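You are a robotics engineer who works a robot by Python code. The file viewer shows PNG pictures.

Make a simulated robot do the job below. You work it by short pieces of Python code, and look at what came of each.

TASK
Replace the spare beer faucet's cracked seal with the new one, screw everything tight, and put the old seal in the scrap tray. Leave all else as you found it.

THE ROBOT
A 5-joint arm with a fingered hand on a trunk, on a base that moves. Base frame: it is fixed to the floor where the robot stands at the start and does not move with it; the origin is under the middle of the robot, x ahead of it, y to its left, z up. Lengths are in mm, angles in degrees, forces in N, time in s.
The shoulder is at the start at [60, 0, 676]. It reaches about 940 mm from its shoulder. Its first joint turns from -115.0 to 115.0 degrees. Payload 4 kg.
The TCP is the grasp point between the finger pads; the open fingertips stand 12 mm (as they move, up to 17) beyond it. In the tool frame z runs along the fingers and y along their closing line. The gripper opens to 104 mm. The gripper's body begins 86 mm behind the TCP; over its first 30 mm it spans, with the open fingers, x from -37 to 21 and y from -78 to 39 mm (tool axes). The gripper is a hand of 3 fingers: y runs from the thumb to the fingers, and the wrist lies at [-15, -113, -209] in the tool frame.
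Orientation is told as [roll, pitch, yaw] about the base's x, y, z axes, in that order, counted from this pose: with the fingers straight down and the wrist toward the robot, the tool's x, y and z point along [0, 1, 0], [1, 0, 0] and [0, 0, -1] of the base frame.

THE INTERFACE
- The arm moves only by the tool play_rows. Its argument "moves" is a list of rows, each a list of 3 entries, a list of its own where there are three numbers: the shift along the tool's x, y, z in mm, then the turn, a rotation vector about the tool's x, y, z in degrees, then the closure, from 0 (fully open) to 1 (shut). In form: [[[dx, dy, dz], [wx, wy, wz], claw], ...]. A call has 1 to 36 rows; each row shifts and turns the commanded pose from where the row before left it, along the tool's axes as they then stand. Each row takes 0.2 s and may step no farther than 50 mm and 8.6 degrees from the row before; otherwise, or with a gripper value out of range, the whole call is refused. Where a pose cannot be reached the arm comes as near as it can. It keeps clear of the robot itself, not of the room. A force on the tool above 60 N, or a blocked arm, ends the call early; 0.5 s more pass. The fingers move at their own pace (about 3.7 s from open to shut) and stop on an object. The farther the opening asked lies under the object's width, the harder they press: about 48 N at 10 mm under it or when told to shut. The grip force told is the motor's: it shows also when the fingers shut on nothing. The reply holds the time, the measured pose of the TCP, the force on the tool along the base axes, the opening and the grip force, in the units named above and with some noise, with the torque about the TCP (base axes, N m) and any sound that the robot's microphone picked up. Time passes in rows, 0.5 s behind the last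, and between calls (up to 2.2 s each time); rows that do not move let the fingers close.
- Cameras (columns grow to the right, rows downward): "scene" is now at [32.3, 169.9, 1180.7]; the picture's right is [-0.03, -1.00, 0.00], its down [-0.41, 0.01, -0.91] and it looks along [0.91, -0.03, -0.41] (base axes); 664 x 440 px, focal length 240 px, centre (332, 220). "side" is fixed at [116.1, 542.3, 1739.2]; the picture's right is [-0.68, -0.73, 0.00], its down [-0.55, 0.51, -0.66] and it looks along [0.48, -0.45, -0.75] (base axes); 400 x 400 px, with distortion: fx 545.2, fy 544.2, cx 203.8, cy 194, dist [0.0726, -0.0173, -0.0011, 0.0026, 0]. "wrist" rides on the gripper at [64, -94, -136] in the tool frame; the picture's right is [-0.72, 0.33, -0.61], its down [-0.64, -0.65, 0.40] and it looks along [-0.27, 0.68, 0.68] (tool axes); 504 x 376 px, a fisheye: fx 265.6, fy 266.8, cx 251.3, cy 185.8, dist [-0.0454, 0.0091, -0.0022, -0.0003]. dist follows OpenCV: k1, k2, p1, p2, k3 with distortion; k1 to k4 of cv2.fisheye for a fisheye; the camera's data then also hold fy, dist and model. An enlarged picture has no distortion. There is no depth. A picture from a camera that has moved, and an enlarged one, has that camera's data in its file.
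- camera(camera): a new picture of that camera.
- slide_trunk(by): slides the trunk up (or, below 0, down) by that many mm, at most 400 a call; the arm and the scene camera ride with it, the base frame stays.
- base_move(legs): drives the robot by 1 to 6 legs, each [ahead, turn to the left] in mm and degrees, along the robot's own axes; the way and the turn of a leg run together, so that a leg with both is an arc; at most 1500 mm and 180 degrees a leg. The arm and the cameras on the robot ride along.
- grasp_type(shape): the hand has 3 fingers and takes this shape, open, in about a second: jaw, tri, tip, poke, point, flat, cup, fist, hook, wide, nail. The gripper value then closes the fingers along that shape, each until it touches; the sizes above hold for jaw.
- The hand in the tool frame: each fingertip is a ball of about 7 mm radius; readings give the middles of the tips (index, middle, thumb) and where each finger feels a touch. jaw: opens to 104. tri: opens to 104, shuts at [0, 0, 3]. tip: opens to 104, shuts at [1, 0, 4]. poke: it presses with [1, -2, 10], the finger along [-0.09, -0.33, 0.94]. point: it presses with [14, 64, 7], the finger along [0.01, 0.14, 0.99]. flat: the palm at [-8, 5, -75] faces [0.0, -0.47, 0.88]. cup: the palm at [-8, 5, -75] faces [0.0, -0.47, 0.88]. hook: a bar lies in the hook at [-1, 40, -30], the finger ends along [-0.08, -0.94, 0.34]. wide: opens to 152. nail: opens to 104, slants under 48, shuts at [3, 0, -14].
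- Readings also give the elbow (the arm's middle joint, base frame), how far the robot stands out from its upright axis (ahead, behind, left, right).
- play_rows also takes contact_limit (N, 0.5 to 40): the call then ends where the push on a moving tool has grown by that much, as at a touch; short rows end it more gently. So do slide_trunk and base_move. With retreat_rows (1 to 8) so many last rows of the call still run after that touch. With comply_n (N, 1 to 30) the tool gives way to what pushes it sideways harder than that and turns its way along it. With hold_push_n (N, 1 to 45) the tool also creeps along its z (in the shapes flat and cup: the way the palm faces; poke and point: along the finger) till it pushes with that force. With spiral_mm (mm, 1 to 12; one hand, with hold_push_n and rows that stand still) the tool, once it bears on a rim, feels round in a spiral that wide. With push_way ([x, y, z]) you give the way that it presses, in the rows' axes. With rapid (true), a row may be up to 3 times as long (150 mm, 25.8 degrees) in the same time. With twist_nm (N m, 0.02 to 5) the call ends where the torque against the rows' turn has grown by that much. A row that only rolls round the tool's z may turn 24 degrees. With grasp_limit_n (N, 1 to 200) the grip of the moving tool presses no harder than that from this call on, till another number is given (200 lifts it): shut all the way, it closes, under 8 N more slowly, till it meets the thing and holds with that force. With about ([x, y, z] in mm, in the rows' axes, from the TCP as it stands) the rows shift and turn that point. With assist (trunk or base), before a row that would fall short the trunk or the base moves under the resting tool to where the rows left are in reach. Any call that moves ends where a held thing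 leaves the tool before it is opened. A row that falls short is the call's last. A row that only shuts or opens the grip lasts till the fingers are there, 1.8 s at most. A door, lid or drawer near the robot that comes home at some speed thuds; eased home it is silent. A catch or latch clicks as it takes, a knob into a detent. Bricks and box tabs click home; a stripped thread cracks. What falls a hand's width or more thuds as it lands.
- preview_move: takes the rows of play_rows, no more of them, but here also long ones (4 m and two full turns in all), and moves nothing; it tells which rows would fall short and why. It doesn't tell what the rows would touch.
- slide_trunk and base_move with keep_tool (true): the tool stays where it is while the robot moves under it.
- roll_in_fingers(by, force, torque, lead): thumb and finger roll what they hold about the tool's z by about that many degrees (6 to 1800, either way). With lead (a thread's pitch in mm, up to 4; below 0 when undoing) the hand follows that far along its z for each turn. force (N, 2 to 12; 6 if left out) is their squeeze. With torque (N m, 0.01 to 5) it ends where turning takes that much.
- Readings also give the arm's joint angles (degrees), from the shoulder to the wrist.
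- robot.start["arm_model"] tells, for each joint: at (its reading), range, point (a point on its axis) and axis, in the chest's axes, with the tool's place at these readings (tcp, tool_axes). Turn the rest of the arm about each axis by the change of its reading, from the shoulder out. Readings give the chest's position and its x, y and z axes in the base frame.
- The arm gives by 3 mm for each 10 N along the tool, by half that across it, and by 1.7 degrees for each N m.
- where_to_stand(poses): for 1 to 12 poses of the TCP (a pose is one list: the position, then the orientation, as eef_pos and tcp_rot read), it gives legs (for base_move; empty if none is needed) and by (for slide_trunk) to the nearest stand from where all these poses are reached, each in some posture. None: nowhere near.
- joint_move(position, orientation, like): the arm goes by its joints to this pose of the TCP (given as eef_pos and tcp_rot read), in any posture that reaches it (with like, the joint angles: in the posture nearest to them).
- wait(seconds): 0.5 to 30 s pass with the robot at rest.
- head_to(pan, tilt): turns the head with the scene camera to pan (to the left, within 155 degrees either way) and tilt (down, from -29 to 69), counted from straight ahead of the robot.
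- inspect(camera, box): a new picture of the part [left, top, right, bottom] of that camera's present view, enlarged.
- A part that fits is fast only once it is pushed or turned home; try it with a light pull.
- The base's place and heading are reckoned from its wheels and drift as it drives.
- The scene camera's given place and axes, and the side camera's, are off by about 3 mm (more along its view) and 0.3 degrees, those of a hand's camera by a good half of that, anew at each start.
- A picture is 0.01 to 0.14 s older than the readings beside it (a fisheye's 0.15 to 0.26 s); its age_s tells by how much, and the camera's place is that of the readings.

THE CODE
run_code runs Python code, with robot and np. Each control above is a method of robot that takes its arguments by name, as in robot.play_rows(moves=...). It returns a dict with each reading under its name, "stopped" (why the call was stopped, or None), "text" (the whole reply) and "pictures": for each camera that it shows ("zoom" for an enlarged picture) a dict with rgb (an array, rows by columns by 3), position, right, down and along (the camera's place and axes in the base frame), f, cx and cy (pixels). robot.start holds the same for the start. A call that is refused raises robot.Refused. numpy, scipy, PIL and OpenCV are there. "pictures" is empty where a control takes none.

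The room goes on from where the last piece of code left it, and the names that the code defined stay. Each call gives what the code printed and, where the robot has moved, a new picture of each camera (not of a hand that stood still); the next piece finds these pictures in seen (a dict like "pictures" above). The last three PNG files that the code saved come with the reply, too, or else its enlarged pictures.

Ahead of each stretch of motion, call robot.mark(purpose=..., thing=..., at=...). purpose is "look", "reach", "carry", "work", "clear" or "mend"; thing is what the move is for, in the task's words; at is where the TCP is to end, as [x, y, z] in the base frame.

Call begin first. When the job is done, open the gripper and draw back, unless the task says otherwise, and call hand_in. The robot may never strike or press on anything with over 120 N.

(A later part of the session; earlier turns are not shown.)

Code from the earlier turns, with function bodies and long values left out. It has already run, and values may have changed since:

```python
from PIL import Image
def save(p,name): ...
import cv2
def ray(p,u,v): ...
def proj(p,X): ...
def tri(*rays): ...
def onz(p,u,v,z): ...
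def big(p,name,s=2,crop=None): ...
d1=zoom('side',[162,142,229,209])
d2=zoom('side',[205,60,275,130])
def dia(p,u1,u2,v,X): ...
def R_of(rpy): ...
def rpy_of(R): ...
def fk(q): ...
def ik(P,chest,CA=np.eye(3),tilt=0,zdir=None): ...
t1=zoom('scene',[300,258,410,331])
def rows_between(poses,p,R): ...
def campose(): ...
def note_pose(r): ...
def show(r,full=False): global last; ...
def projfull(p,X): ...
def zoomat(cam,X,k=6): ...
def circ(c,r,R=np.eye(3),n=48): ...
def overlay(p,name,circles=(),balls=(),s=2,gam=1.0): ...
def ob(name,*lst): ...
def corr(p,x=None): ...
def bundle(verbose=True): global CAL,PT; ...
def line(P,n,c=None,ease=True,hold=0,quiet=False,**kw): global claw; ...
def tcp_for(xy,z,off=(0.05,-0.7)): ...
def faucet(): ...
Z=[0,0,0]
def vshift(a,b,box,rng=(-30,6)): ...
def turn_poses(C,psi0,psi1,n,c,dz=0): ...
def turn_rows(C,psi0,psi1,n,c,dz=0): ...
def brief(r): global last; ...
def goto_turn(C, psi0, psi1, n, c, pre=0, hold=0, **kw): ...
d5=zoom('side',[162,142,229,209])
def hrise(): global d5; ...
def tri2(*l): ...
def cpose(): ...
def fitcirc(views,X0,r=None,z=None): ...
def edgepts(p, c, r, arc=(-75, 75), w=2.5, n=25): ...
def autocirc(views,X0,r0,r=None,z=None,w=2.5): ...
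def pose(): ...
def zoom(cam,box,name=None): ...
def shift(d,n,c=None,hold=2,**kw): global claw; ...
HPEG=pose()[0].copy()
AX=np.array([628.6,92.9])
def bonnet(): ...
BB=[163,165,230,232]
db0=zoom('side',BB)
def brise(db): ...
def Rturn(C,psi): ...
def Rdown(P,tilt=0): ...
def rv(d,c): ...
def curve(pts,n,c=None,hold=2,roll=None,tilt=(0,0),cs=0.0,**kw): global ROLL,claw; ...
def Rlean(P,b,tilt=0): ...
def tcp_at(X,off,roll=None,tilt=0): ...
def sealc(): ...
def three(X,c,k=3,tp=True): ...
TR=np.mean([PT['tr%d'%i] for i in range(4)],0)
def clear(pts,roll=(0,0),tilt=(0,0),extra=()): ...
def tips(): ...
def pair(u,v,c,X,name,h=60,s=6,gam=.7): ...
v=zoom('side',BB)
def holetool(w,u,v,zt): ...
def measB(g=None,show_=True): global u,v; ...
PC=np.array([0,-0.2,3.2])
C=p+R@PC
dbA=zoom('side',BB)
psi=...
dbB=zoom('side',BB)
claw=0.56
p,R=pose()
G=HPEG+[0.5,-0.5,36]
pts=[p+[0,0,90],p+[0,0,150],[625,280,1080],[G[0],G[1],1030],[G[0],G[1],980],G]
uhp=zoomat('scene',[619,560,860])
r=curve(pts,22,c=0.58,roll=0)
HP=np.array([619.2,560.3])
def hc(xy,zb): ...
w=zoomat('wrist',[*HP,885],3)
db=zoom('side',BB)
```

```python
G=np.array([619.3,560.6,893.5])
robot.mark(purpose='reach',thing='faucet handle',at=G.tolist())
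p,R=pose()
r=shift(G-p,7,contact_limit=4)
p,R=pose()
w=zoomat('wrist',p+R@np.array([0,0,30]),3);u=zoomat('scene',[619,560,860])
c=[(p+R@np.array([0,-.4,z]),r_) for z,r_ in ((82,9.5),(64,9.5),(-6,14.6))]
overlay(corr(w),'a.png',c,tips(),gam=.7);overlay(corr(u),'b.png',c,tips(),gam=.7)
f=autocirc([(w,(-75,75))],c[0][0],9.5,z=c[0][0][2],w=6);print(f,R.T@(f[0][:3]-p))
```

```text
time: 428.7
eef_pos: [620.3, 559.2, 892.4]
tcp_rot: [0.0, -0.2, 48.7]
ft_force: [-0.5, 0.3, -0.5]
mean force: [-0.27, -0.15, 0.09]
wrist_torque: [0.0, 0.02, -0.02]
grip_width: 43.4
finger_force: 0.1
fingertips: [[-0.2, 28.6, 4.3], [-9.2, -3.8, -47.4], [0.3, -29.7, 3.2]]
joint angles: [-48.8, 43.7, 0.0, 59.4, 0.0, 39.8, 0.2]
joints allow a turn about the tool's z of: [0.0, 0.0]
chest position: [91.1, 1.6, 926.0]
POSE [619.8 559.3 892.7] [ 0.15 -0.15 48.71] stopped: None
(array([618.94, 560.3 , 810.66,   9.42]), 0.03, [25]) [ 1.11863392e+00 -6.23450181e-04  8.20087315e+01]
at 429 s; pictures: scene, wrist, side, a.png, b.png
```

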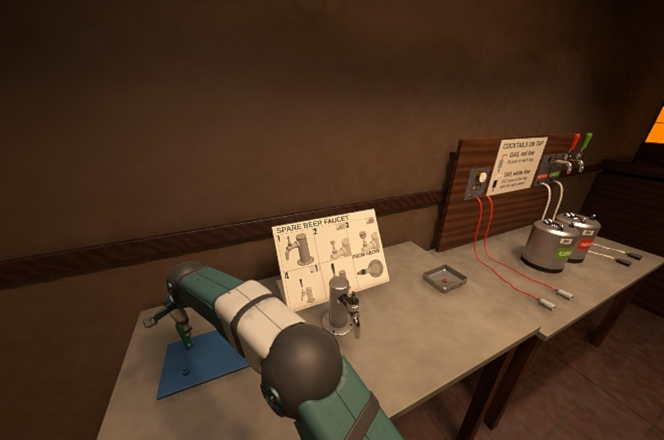

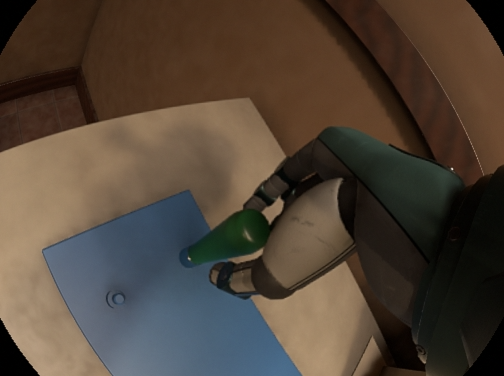

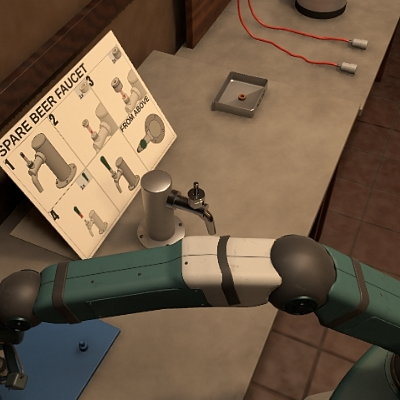

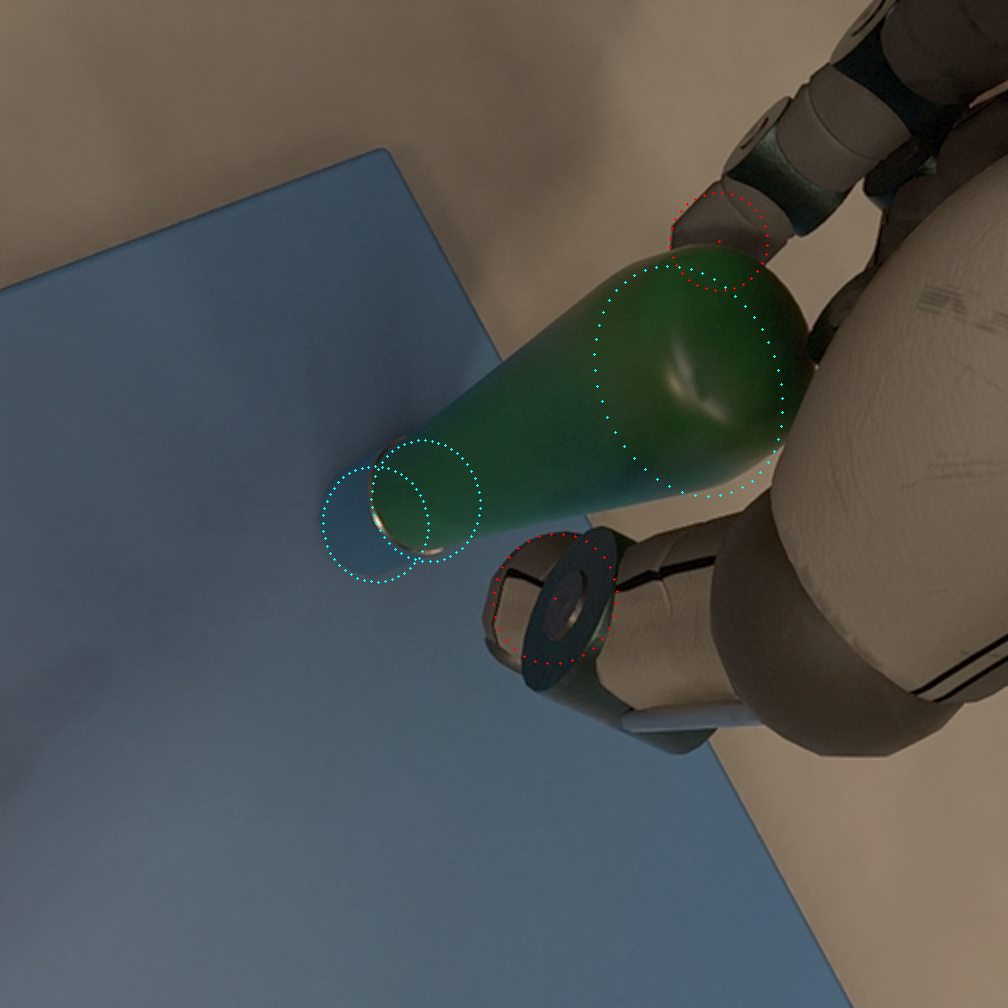

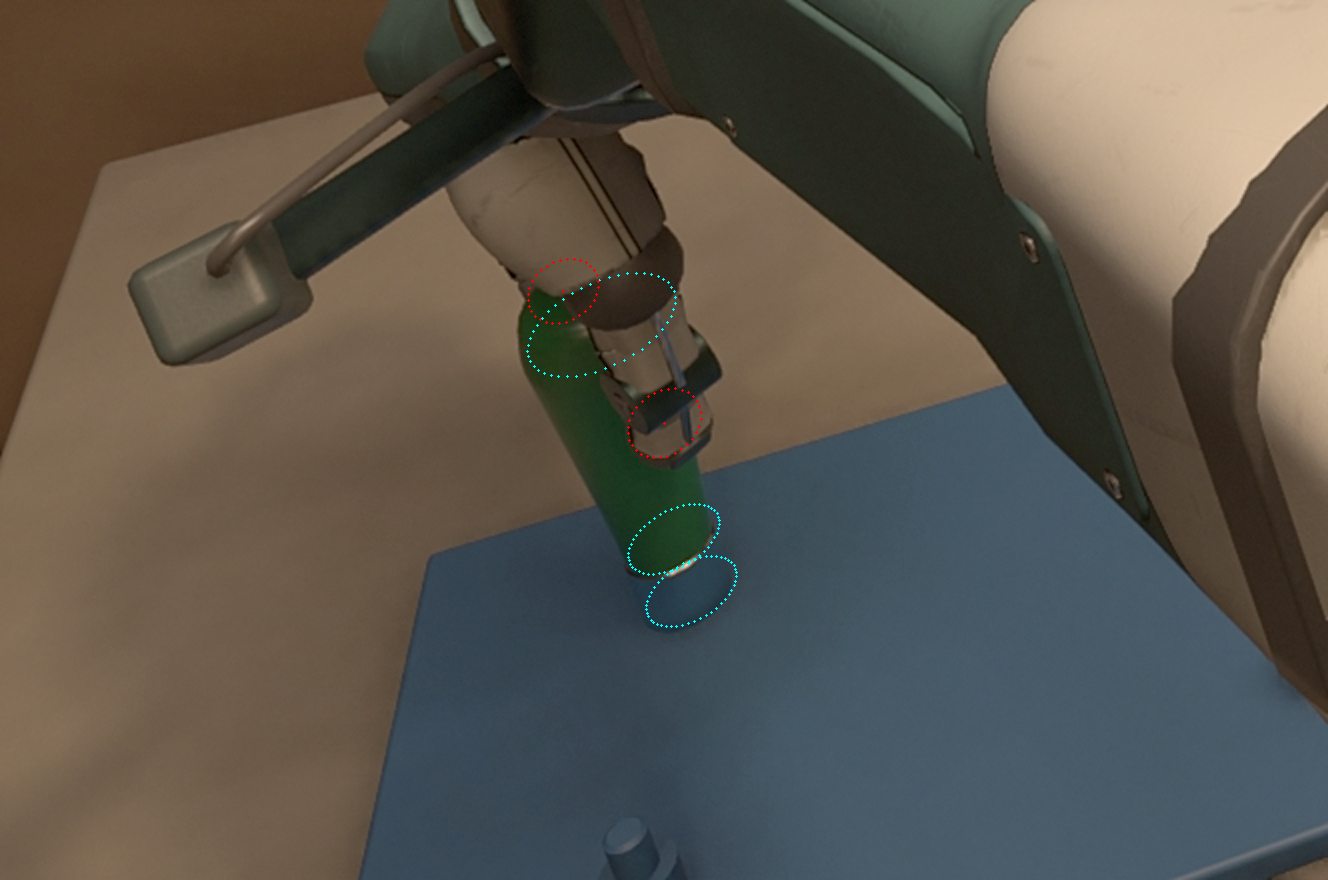

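```python
robot.mark(purpose='reach',thing='faucet handle',at=[618.9,560.2,892.7])
r=robot.play_rows(moves=[[[1.4,0,0],Z,claw],[Z,Z,1.0]]+[[Z,Z,1.0]]*4,grasp_limit_n=12);claw=1.0;show(r)
p,R=pose();T=r['touch'];F=R.T@np.array(r['mean force']);print('tool force',F)
w0=zoom('wrist',[165,190,291,284])
if T[0] and T[2] and abs(T[0][0]+T[2][0])/2<1.1 and abs(F[0])<0.7:
    robot.mark(purpose='carry',thing='faucet handle',at=(p+[0,0,24]).tolist())
    r=shift([0,0,24],6,contact_limit=4)
    w=zoom('wrist',[165,190,291,284])
    Image.fromarray(np.hstack([w0['rgb'],w['rgb']])).resize((1512,756)).save('a.png')
```

```text
time: 431.0
eef_pos: [618.5, 559.7, 891.1]
tcp_rot: [0.3, -0.1, 48.7]
ft_force: [0.1, 0.4, 0.0]
mean force: [0.04, -0.08, 0.01]
wrist_torque: [0.02, -0.03, 0.01]
grip_width: 24.7
finger_force: 12.1
fingertips: [[1.0, 17.6, 4.5], [-9.0, -4.2, -55.4], [0.8, -20.5, 3.1]]
touch: [[0.9, 13.0, 3.0], -, [-0.1, -14.5, 2.2]]
joint angles: [-48.9, 43.6, 0.0, 59.7, 0.0, 39.6, 0.3]
joints allow a turn about the tool's z of: [0.0, 0.0]
chest position: [91.2, 1.6, 926.0]
POSE [618.5 559.8 891.7] [ 0.13 -0.15 48.75] stopped: None
tool force [-0.08279589 -0.03374996 -0.01028495]
time: 432.8
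eef_pos: [618.9, 559.2, 916.7]
tcp_rot: [0.3, -0.1, 48.7]
ft_force: [0.6, -0.4, -0.4]
mean force: [-0.06, -0.35, -0.16]
wrist_torque: [0.01, 0.0, -0.01]
grip_width: 24.7
finger_force: 11.6
fingertips: [[1.0, 17.6, 4.5], [-8.6, -3.6, -58.4], [0.8, -20.5, 3.1]]
touch: [[1.5, 12.9, 2.4], -, [0.6, -14.5, 1.9]]
joint angles: [-49.0, 42.9, 0.0, 56.9, 0.0, 43.1, 0.3]
joints allow a turn about the tool's z of: [0.0, 0.0]
chest position: [91.2, 1.7, 926.0]
POSE [618.1 559.5 917.2] [ 0.22 -0.07 48.79] stopped: None
at 433 s; pictures: scene, wrist, side, a.png
```

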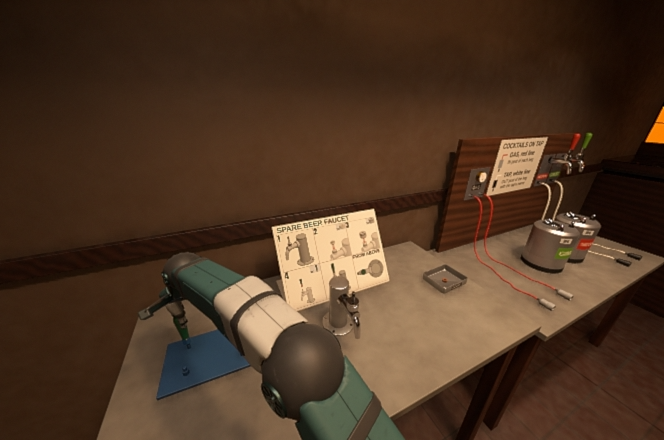

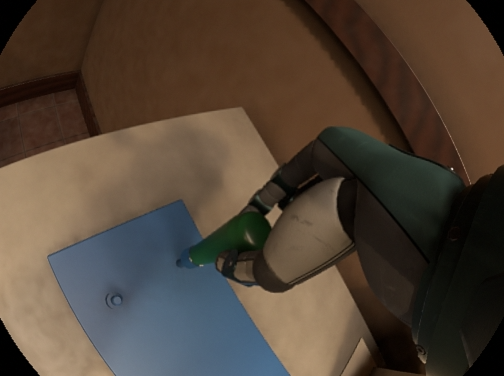

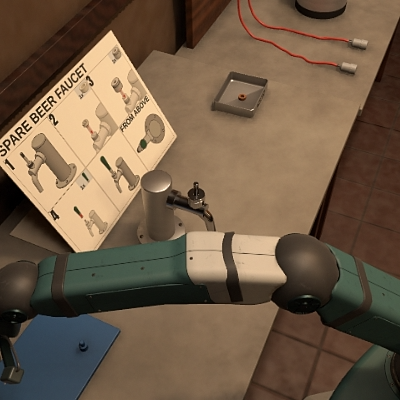

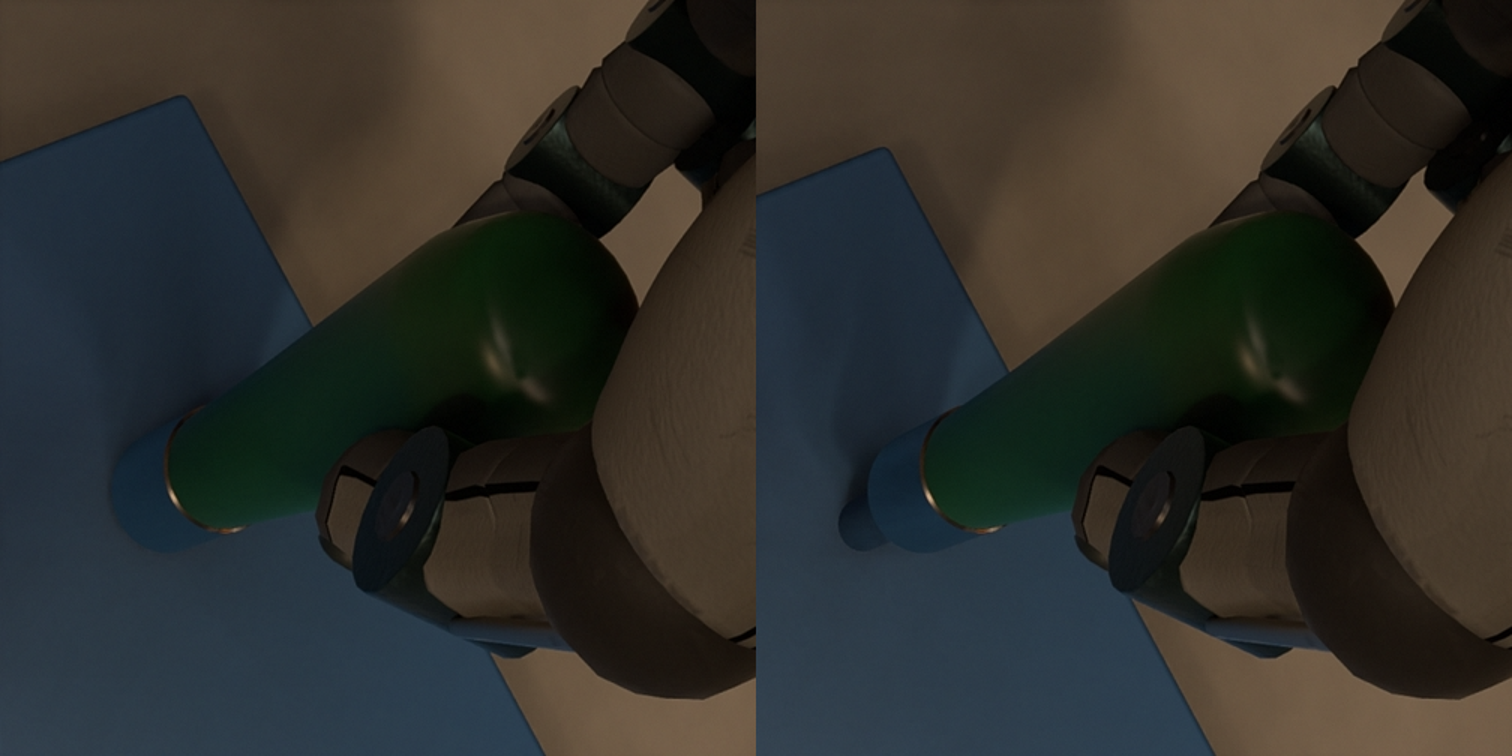

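```python
HB=np.array([0.3,0,80.8]);ROLL=0.1
p,R=pose();G=tcp_at([*AX,1008],HB)
pts=[p+[-10,-12,110],[615,330,1150],[G[0],G[1],1150],[G[0],G[1],1120],G]
print(clear(pts,extra=[([0,0,72],10)]))
robot.mark(purpose='carry',thing='faucet handle',at=G.tolist())
r=curve(pts,22)
def measH(g=None):
    global u,v
    p,R=pose();g=p+R@HB if g is None else g
    u=zoomat('scene',g);v=zoomat('side',g)
    f=autocirc([(v,(-85,85)),(u,(-85,85))],g,9.5,r=9.5,w=4);f=autocirc([(v,(-85,85)),(u,(-85,85))],f[0][:3],9.5,r=9.5,w=1.5)
    X=f[0][:3];print('guess',g.round(1),'end',f,'offset',(AX-X[:2]).round(2))
    pair(u,v,[(X,9.5),(X+[0,0,18],9.5),([*AX,995.7],3.4)],X,'b.png',h=70,s=5);return X
X=measH()
```

```text
{'tower': 65, 'lever': 11, 'spout': 71, 'handle': -10, 'card': 216}
time: 437.7
eef_pos: [626.8, 92.1, 1090.1]
tcp_rot: [0.2, -0.1, 8.9]
ft_force: [0.7, -0.8, -1.1]
mean force: [0.4, -0.23, -0.55]
wrist_torque: [-0.01, 0.0, -0.01]
grip_width: 24.7
finger_force: 11.8
fingertips: [[1.0, 17.6, 4.5], [-8.6, -3.6, -58.4], [0.8, -20.5, 3.1]]
touch: [[1.0, 12.4, 2.9], -, [0.4, -15.5, 1.9]]
joint angles: [-9.2, -3.7, 0.0, 94.6, 0.0, 51.9, 0.4]
joints allow a turn about the tool's z of: [0.0, 0.0]
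chest position: [91.1, 1.5, 926.0]
POSE [ 626.7   92.7 1090.2] [ 0.27 -0.08  8.93] stopped: None
guess [ 626.7   93.4 1009.4] end (array([ 626.42,   93.79, 1010.11,    9.51]), 0.144, [24, 22]) offset [ 2.18 -0.89]
at 438 s; pictures: scene, wrist, side, b.png
```

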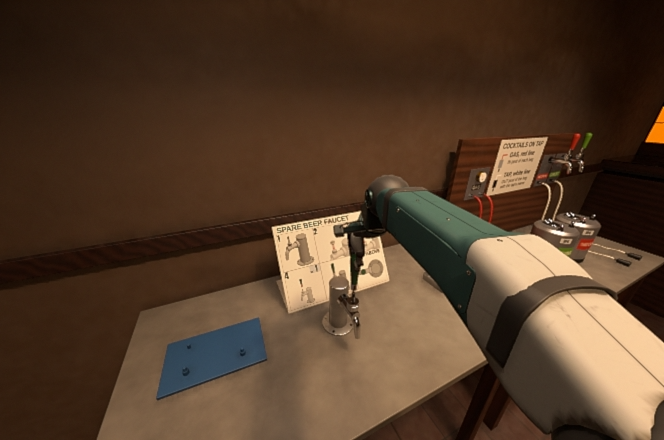

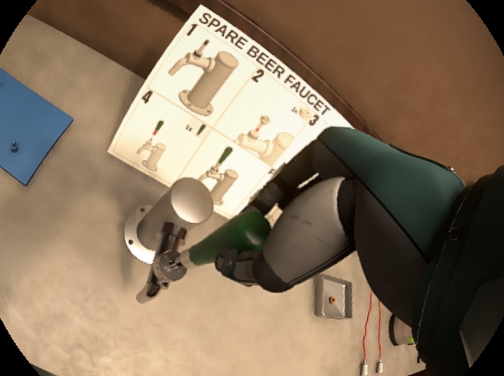

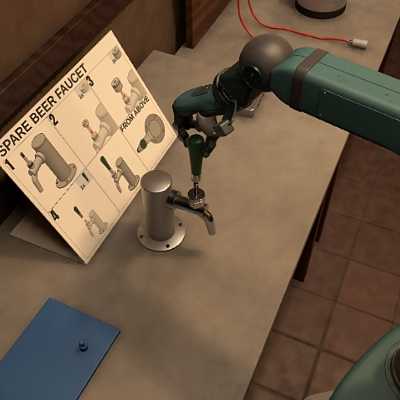

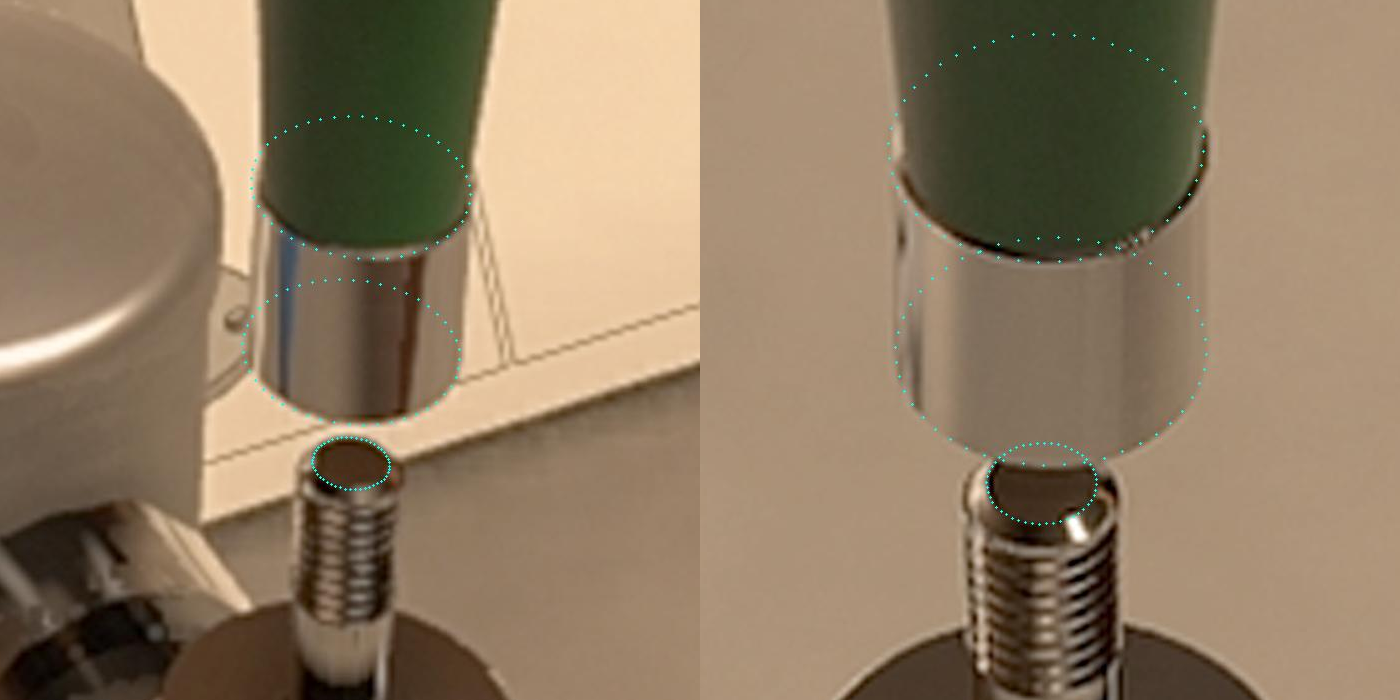

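```python
robot.mark(purpose='carry',thing='faucet handle',at=[628.5,92,1079])
p0=pose()[0]
r=shift([1.4,-0.8,-11],4,contact_limit=2.5)
X=measH(X+pose()[0]-p0)
```

```text
time: 439.1
eef_pos: [626.7, 92.1, 1079.5]
tcp_rot: [0.2, -0.1, 8.9]
ft_force: [-0.4, 0.5, -1.0]
mean force: [-0.19, 0.04, -0.06]
wrist_torque: [0.02, 0.04, 0.01]
grip_width: 24.7
finger_force: 12.2
fingertips: [[1.0, 17.6, 4.5], [-8.6, -3.6, -58.4], [0.8, -20.5, 3.1]]
touch: [[0.8, 13.0, 2.9], -, [0.0, -14.8, 1.9]]
joint angles: [-9.2, -3.8, 0.0, 96.6, 0.0, 50.1, 0.4]
joints allow a turn about the tool's z of: [0.0, 0.0]
chest position: [91.2, 1.4, 926.0]
POSE [ 627.    92.8 1079.2] [ 0.21 -0.18  8.94] stopped: None
guess [626.7  93.9 999. ] end (array([626.84,  93.44, 998.31,   9.5 ]), 0.092, [24, 22]) offset [ 1.76 -0.54]
at 439 s; pictures: scene, wrist, side, b.png
```

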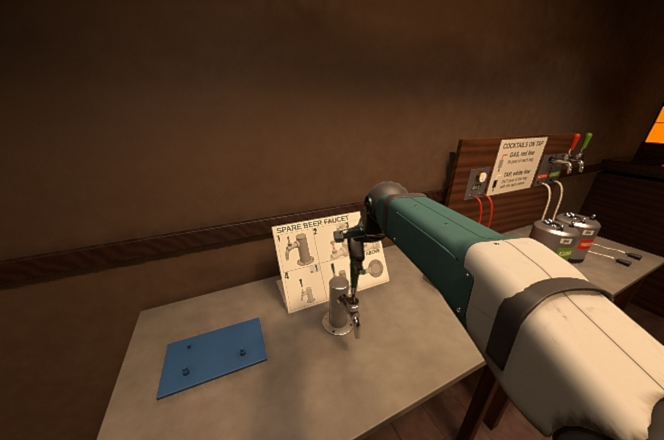

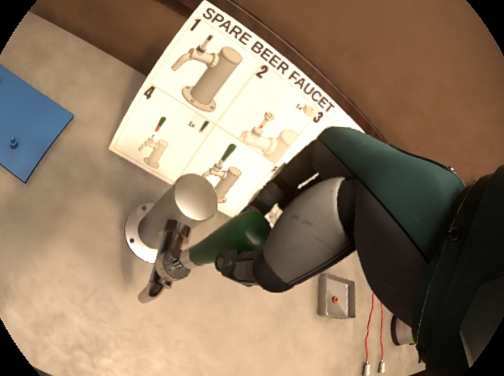

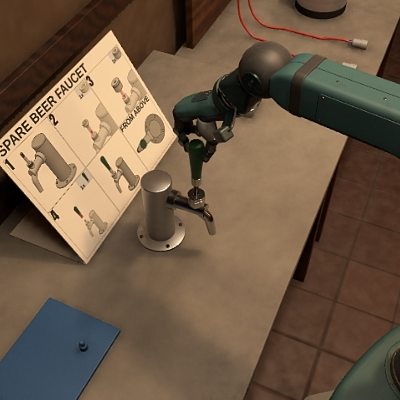

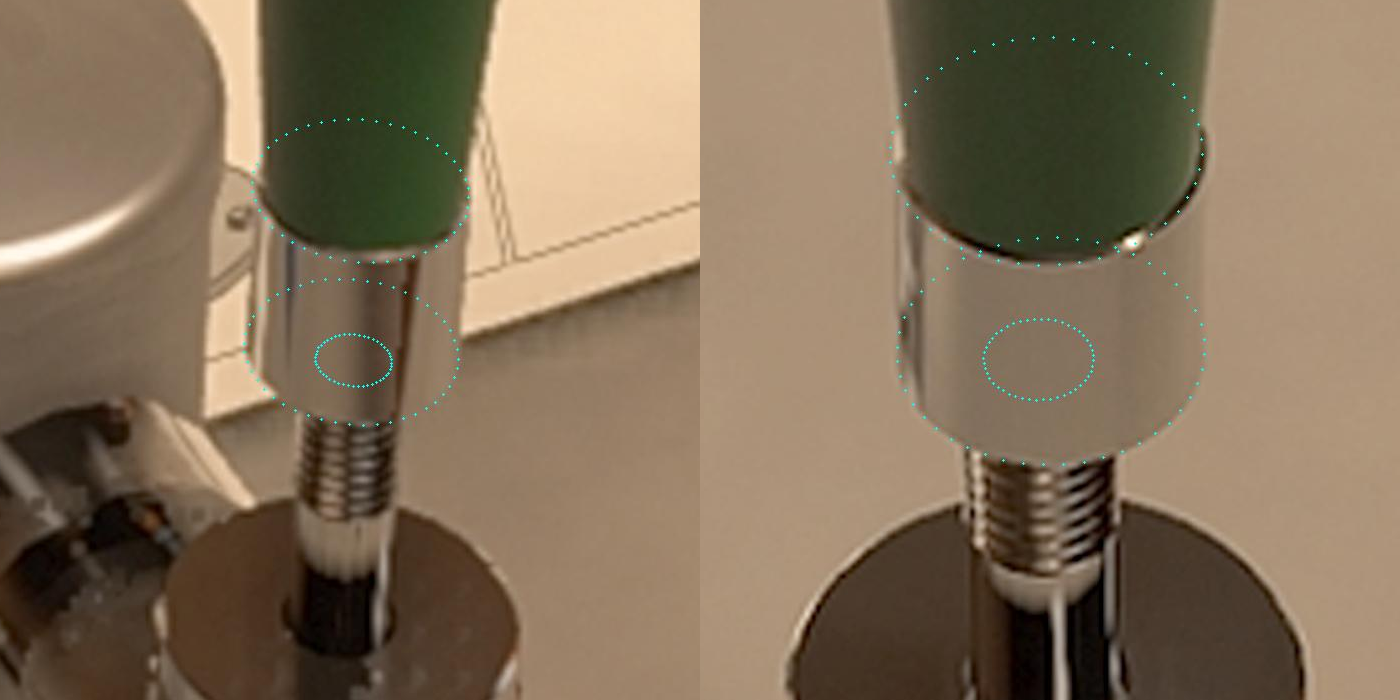

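```python
robot.mark(purpose='carry',thing='faucet handle',at=[628.5,92.3,1067])
p0=pose()[0]
r=shift([1.5,-0.4,-0.8],1,contact_limit=2.5)
X=measH(X+pose()[0]-p0)
if np.linalg.norm(AX-X[:2])<0.9:
    p0=pose()[0]
    r=shift([0,0,-15],12,contact_limit=3)
    X=measH(X+pose()[0]-p0);h=hrise()
```

```text
time: 439.9
eef_pos: [628.5, 92.3, 1078.0]
tcp_rot: [0.1, -0.1, 8.9]
ft_force: [-0.2, -1.1, -0.4]
mean force: [-0.11, 0.02, -0.7]
wrist_torque: [-0.02, 0.04, 0.02]
grip_width: 24.7
finger_force: 12.1
fingertips: [[1.0, 17.6, 4.5], [-8.6, -3.6, -58.4], [0.8, -20.5, 3.1]]
touch: [[0.8, 13.4, 1.7], -, [-0.3, -15.3, 2.9]]
joint angles: [-9.0, -3.6, 0.0, 96.4, 0.0, 50.1, 0.3]
joints allow a turn about the tool's z of: [0.0, 0.0]
chest position: [91.2, 1.5, 926.0]
POSE [ 628.2   91.9 1078.8] [ 0.28 -0.1   8.88] stopped: None
guess [628.   92.5 998. ] end (array([628.42,  92.29, 997.72,   9.49]), 0.1, [24, 20]) offset [0.18 0.61]
time: 442.6
eef_pos: [629.8, 93.4, 1066.5]
tcp_rot: [0.1, -0.1, 8.9]
ft_force: [-0.4, 1.5, -0.1]
wrist_torque: [-0.02, 0.01, 0.02]
grip_width: 24.6
finger_force: 12.1
fingertips: [[1.3, 17.9, 4.3], [-8.6, -3.6, -58.4], [1.6, -19.9, 2.1]]
touch: [[1.6, 13.4, 3.0], -, [0.8, -14.4, 2.1]]
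joint angles: [-9.0, -3.5, 0.0, 98.1, 0.0, 48.2, 0.2]
joints allow a turn about the tool's z of: [0.0, 0.0]
chest position: [91.2, 1.6, 926.0]
stopped in row 11: the force on the tool changed by as much as was asked; the commanded pose now lies on the row's line, as far along as the tool got
POSE [ 629.6   92.8 1066.7] [ 0.07 -0.15  8.91] stopped: stopped in row 11: the force on the tool changed by as much as was asked; the commanded pose now lies on the row's line, as far along as the tool got
guess [629.8  93.3 985.6] end (array([629.1 ,  92.58, 985.71,   9.49]), 0.087, [22, 19]) offset [-0.5   0.32]
handle rise mm 6.38 4.15 0.999 0.816
at 443 s; pictures: scene, wrist, side, b.png
```

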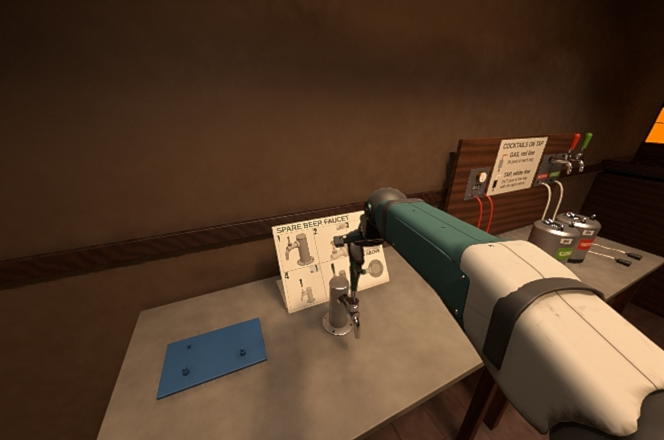

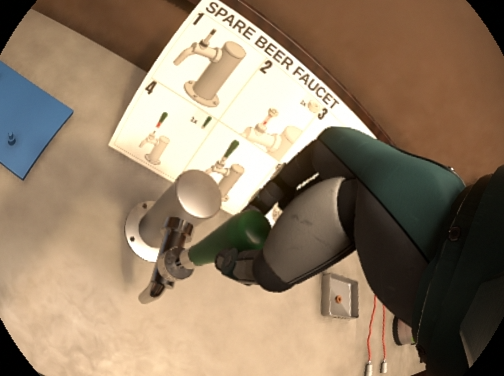

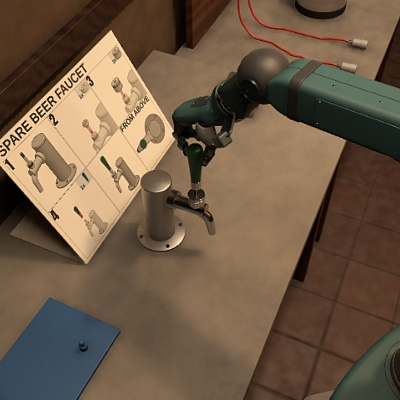

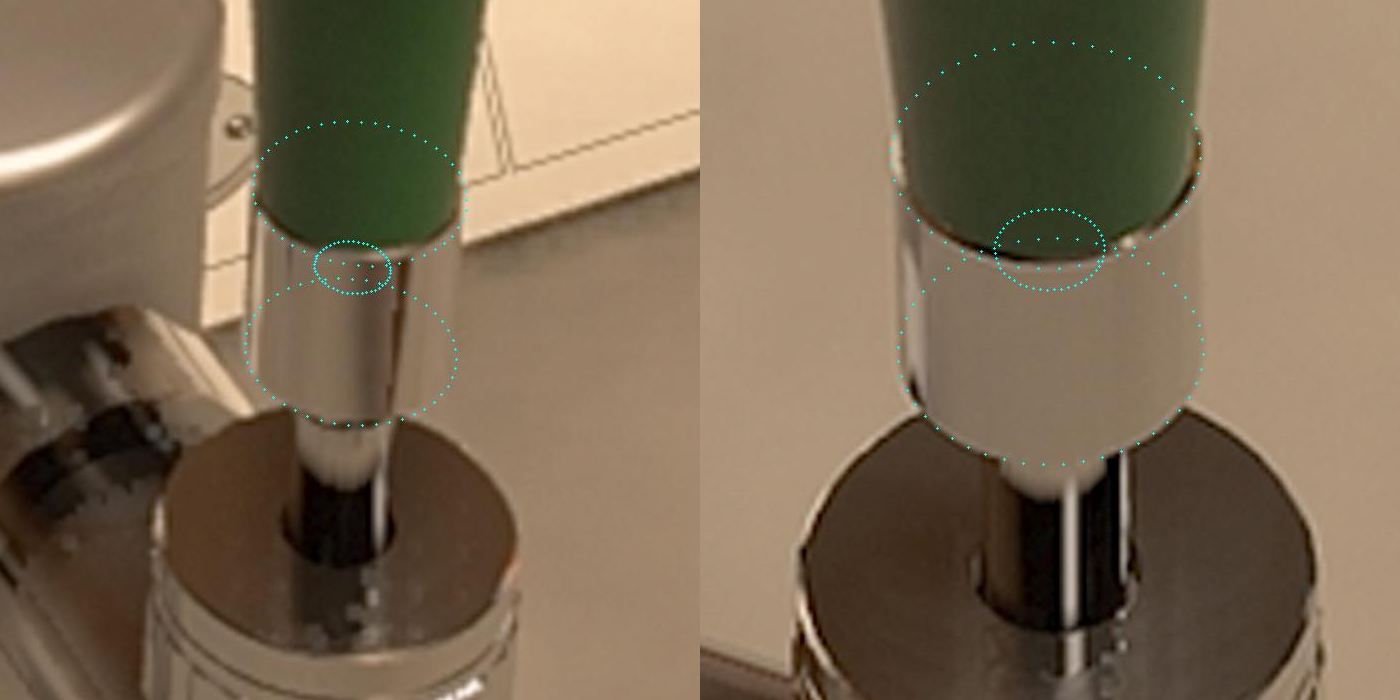

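```python
robot.mark(purpose='work',thing='faucet handle',at=[629.5,92.8,1066.7])
r=robot.roll_in_fingers(by=150,force=10);show(r)
h=hrise();big(d5,'a.png')
```

```text
time: 451.4
eef_pos: [628.9, 91.2, 1068.1]
tcp_rot: [0.1, -0.1, 8.8]
ft_force: [-0.1, -1.0, -0.8]
wrist_torque: [-0.01, 0.01, 0.02]
grip_width: 30.9
finger_force: 0.0
fingertips: [[6.9, 22.0, 4.0], [-8.9, -3.4, -52.4], [-6.4, -22.4, 3.2]]
joint angles: [-9.0, -3.5, 0.0, 98.1, 0.0, 48.3, 0.2]
chest position: [91.1, 1.5, 926.0]
fingers rolled: 151.0
strokes: 4
POSE [ 628.9   91.4 1068.3] [ 0.17 -0.15  8.93] stopped: None
handle rise mm 5.48 4.85 0.999 0.88
at 451 s; pictures: scene, wrist, side, a.png
```

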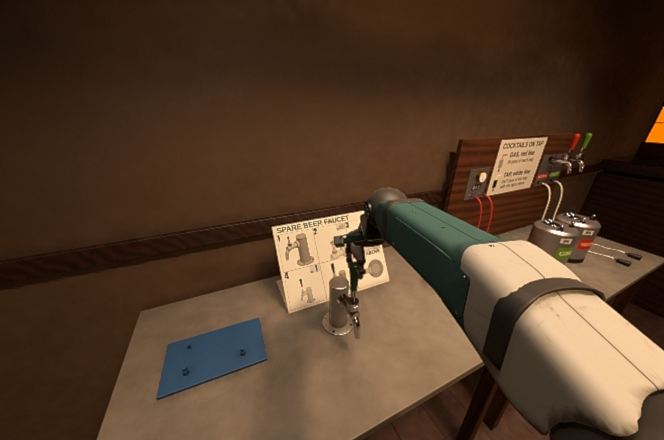

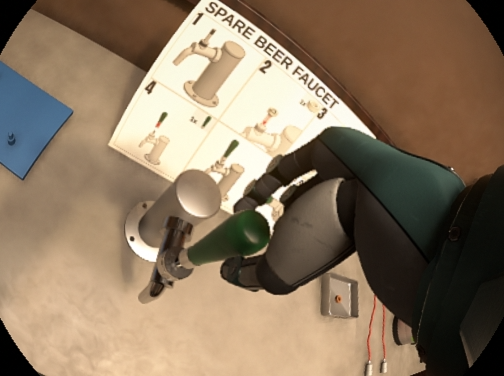

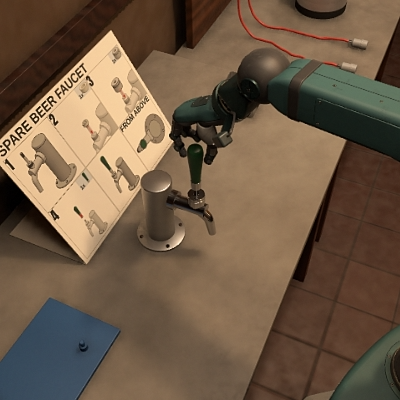

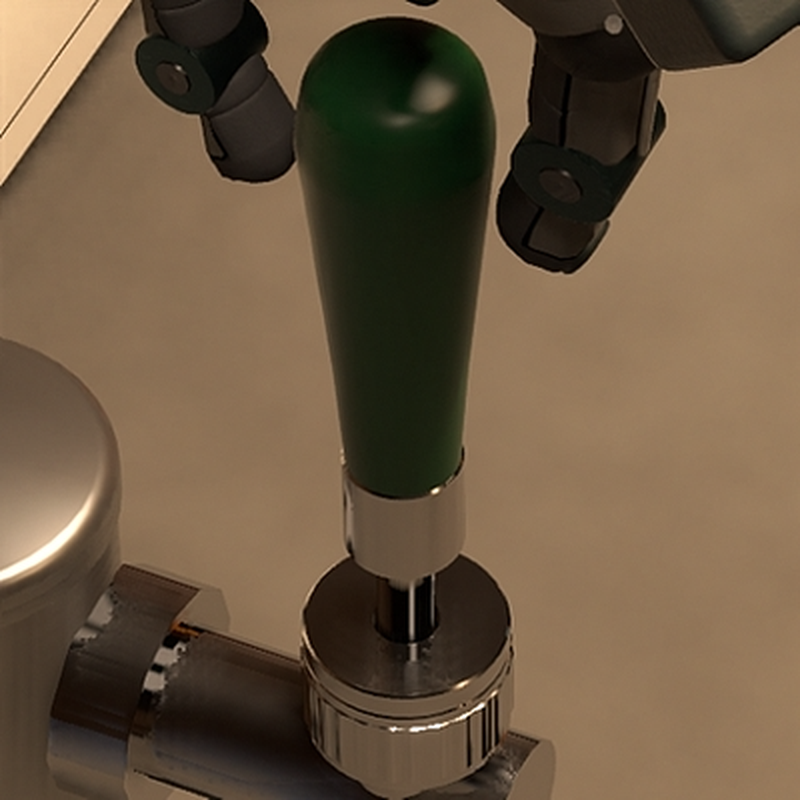

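```python
robot.mark(purpose='work',thing='faucet handle',at=[629,92,1067.5])
for i in range(3):
    r=robot.roll_in_fingers(by=340,force=10);brief(r);print(r['fingers rolled'],r['strokes'])
    h=hrise()
    if r['stopped'] or np.linalg.norm(r['ft_force'])>5: break
print(r['text']);big(d5,'a.png')
```

```text
t 472.3 pinch [ 628.7   91.5 1065.1] rpy [ 0.2 -0.2  8.9] F [-1.18, -0.5, 0.14] T [0.0, 0.01, 0.0] w 30.6 0.1 None None 
341.0 9
handle rise mm 3.44 3.41 0.999 0.997
t 493.1 pinch [ 628.7   91.5 1065.1] rpy [ 0.2 -0.2  8.9] F [-1.88, -0.64, -0.23] T [0.0, -0.01, 0.0] w 29.6 0.1 None None 
341.0 9
handle rise mm 1.44 1.44 0.998 0.998
t 512.0 pinch [ 628.7   91.6 1065.1] rpy [ 0.2 -0.2  9. ] F [-1.65, -0.84, 0.13] T [-0.01, -0.02, -0.01] w 32.3 0.0 None it turns too hard, or the strokes slip, at about 0.25 N m 
295.0 8
handle rise mm -0.0 -0.0 0.999 0.999
time: 512.0
eef_pos: [628.9, 91.5, 1068.1]
tcp_rot: [0.1, -0.1, 8.9]
ft_force: [-0.4, -0.6, -0.4]
mean force: [-1.65, -0.84, 0.13]
wrist_torque: [-0.01, -0.02, -0.01]
grip_width: 32.3
finger_force: 0.0
shape: tip
fingertips: [[-0.9, 25.1, 4.5], [-8.0, -3.6, -51.0], [0.7, -23.9, 2.6]]
joint angles: [-9.0, -3.5, 0.0, 98.1, 0.0, 48.2, 0.2]
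elbow: [170.0, 3.3, 1266.9]
trunk travel left (down, up): [-439.0, 551.0]
robot x, y, heading: [91.8, -0.9, 0.3]
stands out: [586.0, 286.0, 326.0, 326.0]
chest position: [91.1, 1.4, 926.0]
chest axes: [[1.0, 0.0009, 0.0], [-0.0009, 1.0, 0.0], [0.0, 0.0, 1.0]]
head pan, tilt: [-1.9, 24.2]
fingers rolled: 295.0
strokes: 8
stopped: it turns too hard, or the strokes slip, at about 0.25 N m
at 512 s; pictures: scene, wrist, side, a.png
```

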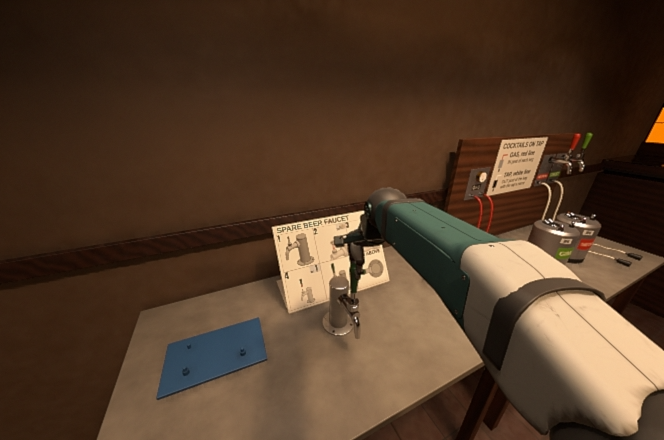

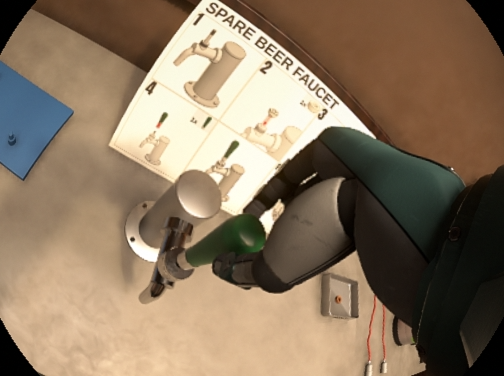

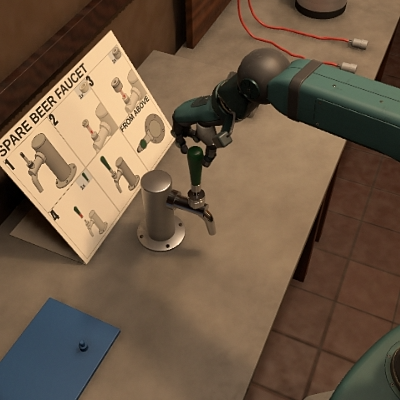

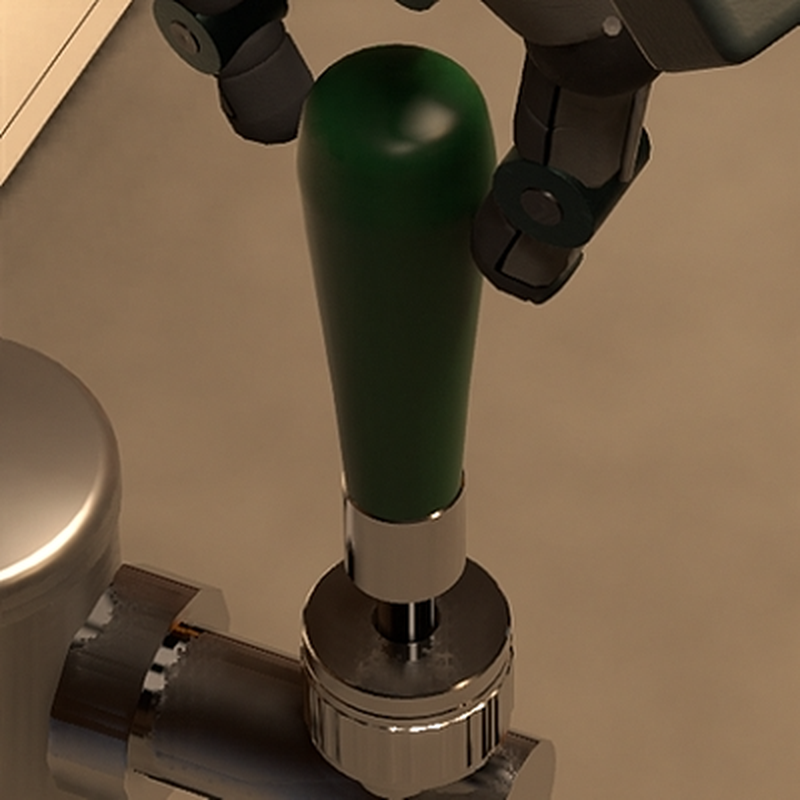

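```python
robot.mark(purpose='work',thing='faucet handle',at=[628.7,92.7,1067])
r=shift([-0.3,1.2,-0.8],1,c=1.0,hold=3,grasp_limit_n=33)
p,R=pose();C=p+R@PC;print(C)
psi=0
for a in (-14,-22,-28,-33):
    r=robot.play_rows(moves=turn_rows(C,psi,a,4,1.0),twist_nm=0.4);brief(r);psi=a
    hrise()
    if 'heard' in r['text']: print(r['text']);break
    if r['stopped'] or np.linalg.norm(r['ft_force'])>15 or r['wrist_torque'][2]>0.35: break
print(r['fingertips'])
```

```text
time: 513.3
eef_pos: [628.4, 92.2, 1065.4]
tcp_rot: [0.2, -0.1, 8.9]
ft_force: [0.0, -0.4, -0.8]
mean force: [0.5, -0.63, 0.48]
wrist_torque: [0.0, 0.05, 0.03]
grip_width: 19.6
finger_force: 33.6
fingertips: [[0.4, 18.1, 4.4], [-9.6, -4.2, -53.6], [-1.1, -18.9, 3.5]]
touch: [[0.3, 15.1, 4.6], -, [-1.3, -14.0, 2.7]]
joint angles: [-9.1, -3.5, 0.0, 98.3, 0.0, 48.2, 0.3]
joints allow a turn about the tool's z of: [0.0, 0.0]
chest position: [91.2, 1.5, 926.0]
POSE [ 628.8   92.5 1066.6] [ 0.11 -0.12  8.92] stopped: None
[ 628.65453235   92.51441776 1063.41434392]
t 514.5 pinch [ 628.4   95.3 1063.1] rpy [10.1  0.1 -4.7] F [-0.1, 1.5, -0.1] T [-0.07, 0.04, 0.22] w 19.3 33.2 [[0.4, 15.5, 3.7], None, [-5.0, -13.6, 1.7]] None 
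handle rise mm -0.0 -0.0 0.999 0.999
t 516.5 pinch [ 628.4   92.5 1063.5] rpy [ 16.    0.1 -12.5] F [-1.5, -4.6, -0.5] T [-0.06, 0.07, 0.41] w 19.2 32.6 [[0.7, 14.9, 4.3], None, [-3.0, -13.5, 1.5]] None 
handle rise mm -0.05 -0.0 0.999 0.999
[[0.8, 18.5, 3.4], [-9.6, -2.4, -57.9], [-4.1, -18.2, 2.3]]
at 517 s; pictures: scene, wrist, side, 995_zoom.png, 1000_zoom.png
```

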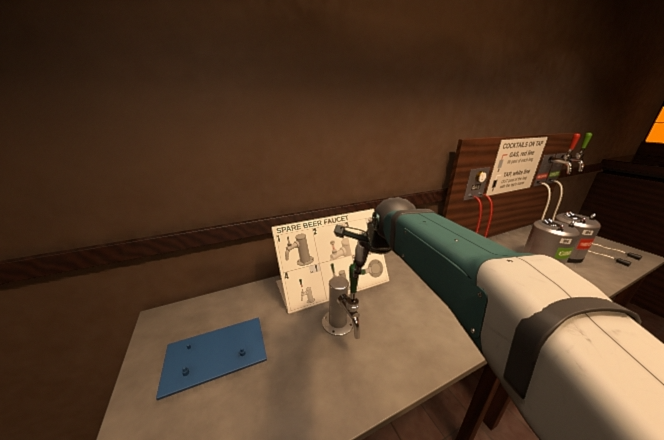

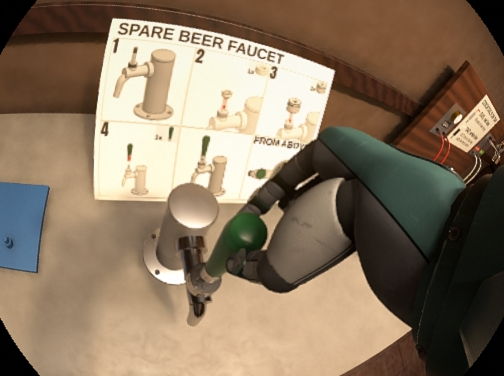

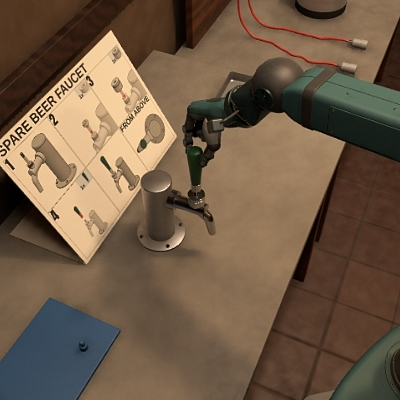

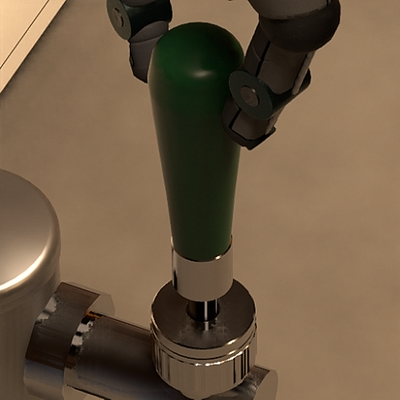

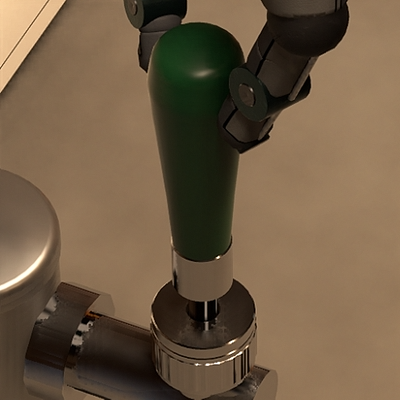

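```python
robot.mark(purpose='clear',thing='faucet handle',at=[540,75,1220])
r=robot.play_rows(moves=[[Z,Z,0.5]]);claw=0.5;brief(r)
p,R=pose();ROLL=rpy_of(R)[0]
r=curve([p+[0,0,80],p+[0,0,130],[540,75,1220]],12,c=0.0,roll=0)
hrise()
uf=zoom('scene',[300,258,410,331]);vt=zoom('side',[205,60,275,130])
print('bonnet vs start px',vshift(d1,d5,(175,340,225,360),(-6,6)))
Image.fromarray(np.hstack([d1['rgb'],d5['rgb']])).resize((1600,800),Image.LANCZOS).save('a.png')
Image.fromarray(np.hstack([t1['rgb'],uf['rgb']])).save('b.png')
wt=zoomat('wrist',TR-[0,0,20],5)
Image.fromarray(np.hstack([d2['rgb'],vt['rgb'],cv2.resize(wt['rgb'],(400,400))])).save('c.png')
```

```text
t 518.8 pinch [ 629.2   93.6 1062.9] rpy [ 16.4   0.1 -13.1] F [0.01, -2.34, -0.18] T [-0.02, -0.04, -0.02] w 52.5 0.1 None None 
time: 521.8
eef_pos: [539.4, 74.2, 1221.5]
tcp_rot: [0.2, -0.4, 8.3]
ft_force: [-0.5, 0.5, 0.2]
mean force: [0.23, -0.24, -0.37]
wrist_torque: [-0.01, 0.0, -0.02]
grip_width: 98.9
finger_force: 0.1
fingertips: [[-0.1, 59.5, 2.6], [-8.8, -2.6, -48.0], [-0.1, -60.6, 1.6]]
joint angles: [-8.7, -12.4, 0.0, 81.1, 0.0, 74.0, 0.4]
joints allow a turn about the tool's z of: [0.0, 0.0]
chest position: [89.7, -0.3, 927.2]
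POSE [ 539.4   74.4 1221.2] [ 0.27 -0.35  8.34] stopped: None
handle rise mm -0.0 -0.0 1.0 0.999
bonnet vs start px (0.08, np.float64(0.993))
at 522 s; pictures: scene, wrist, side, a.png, b.png, c.png
```

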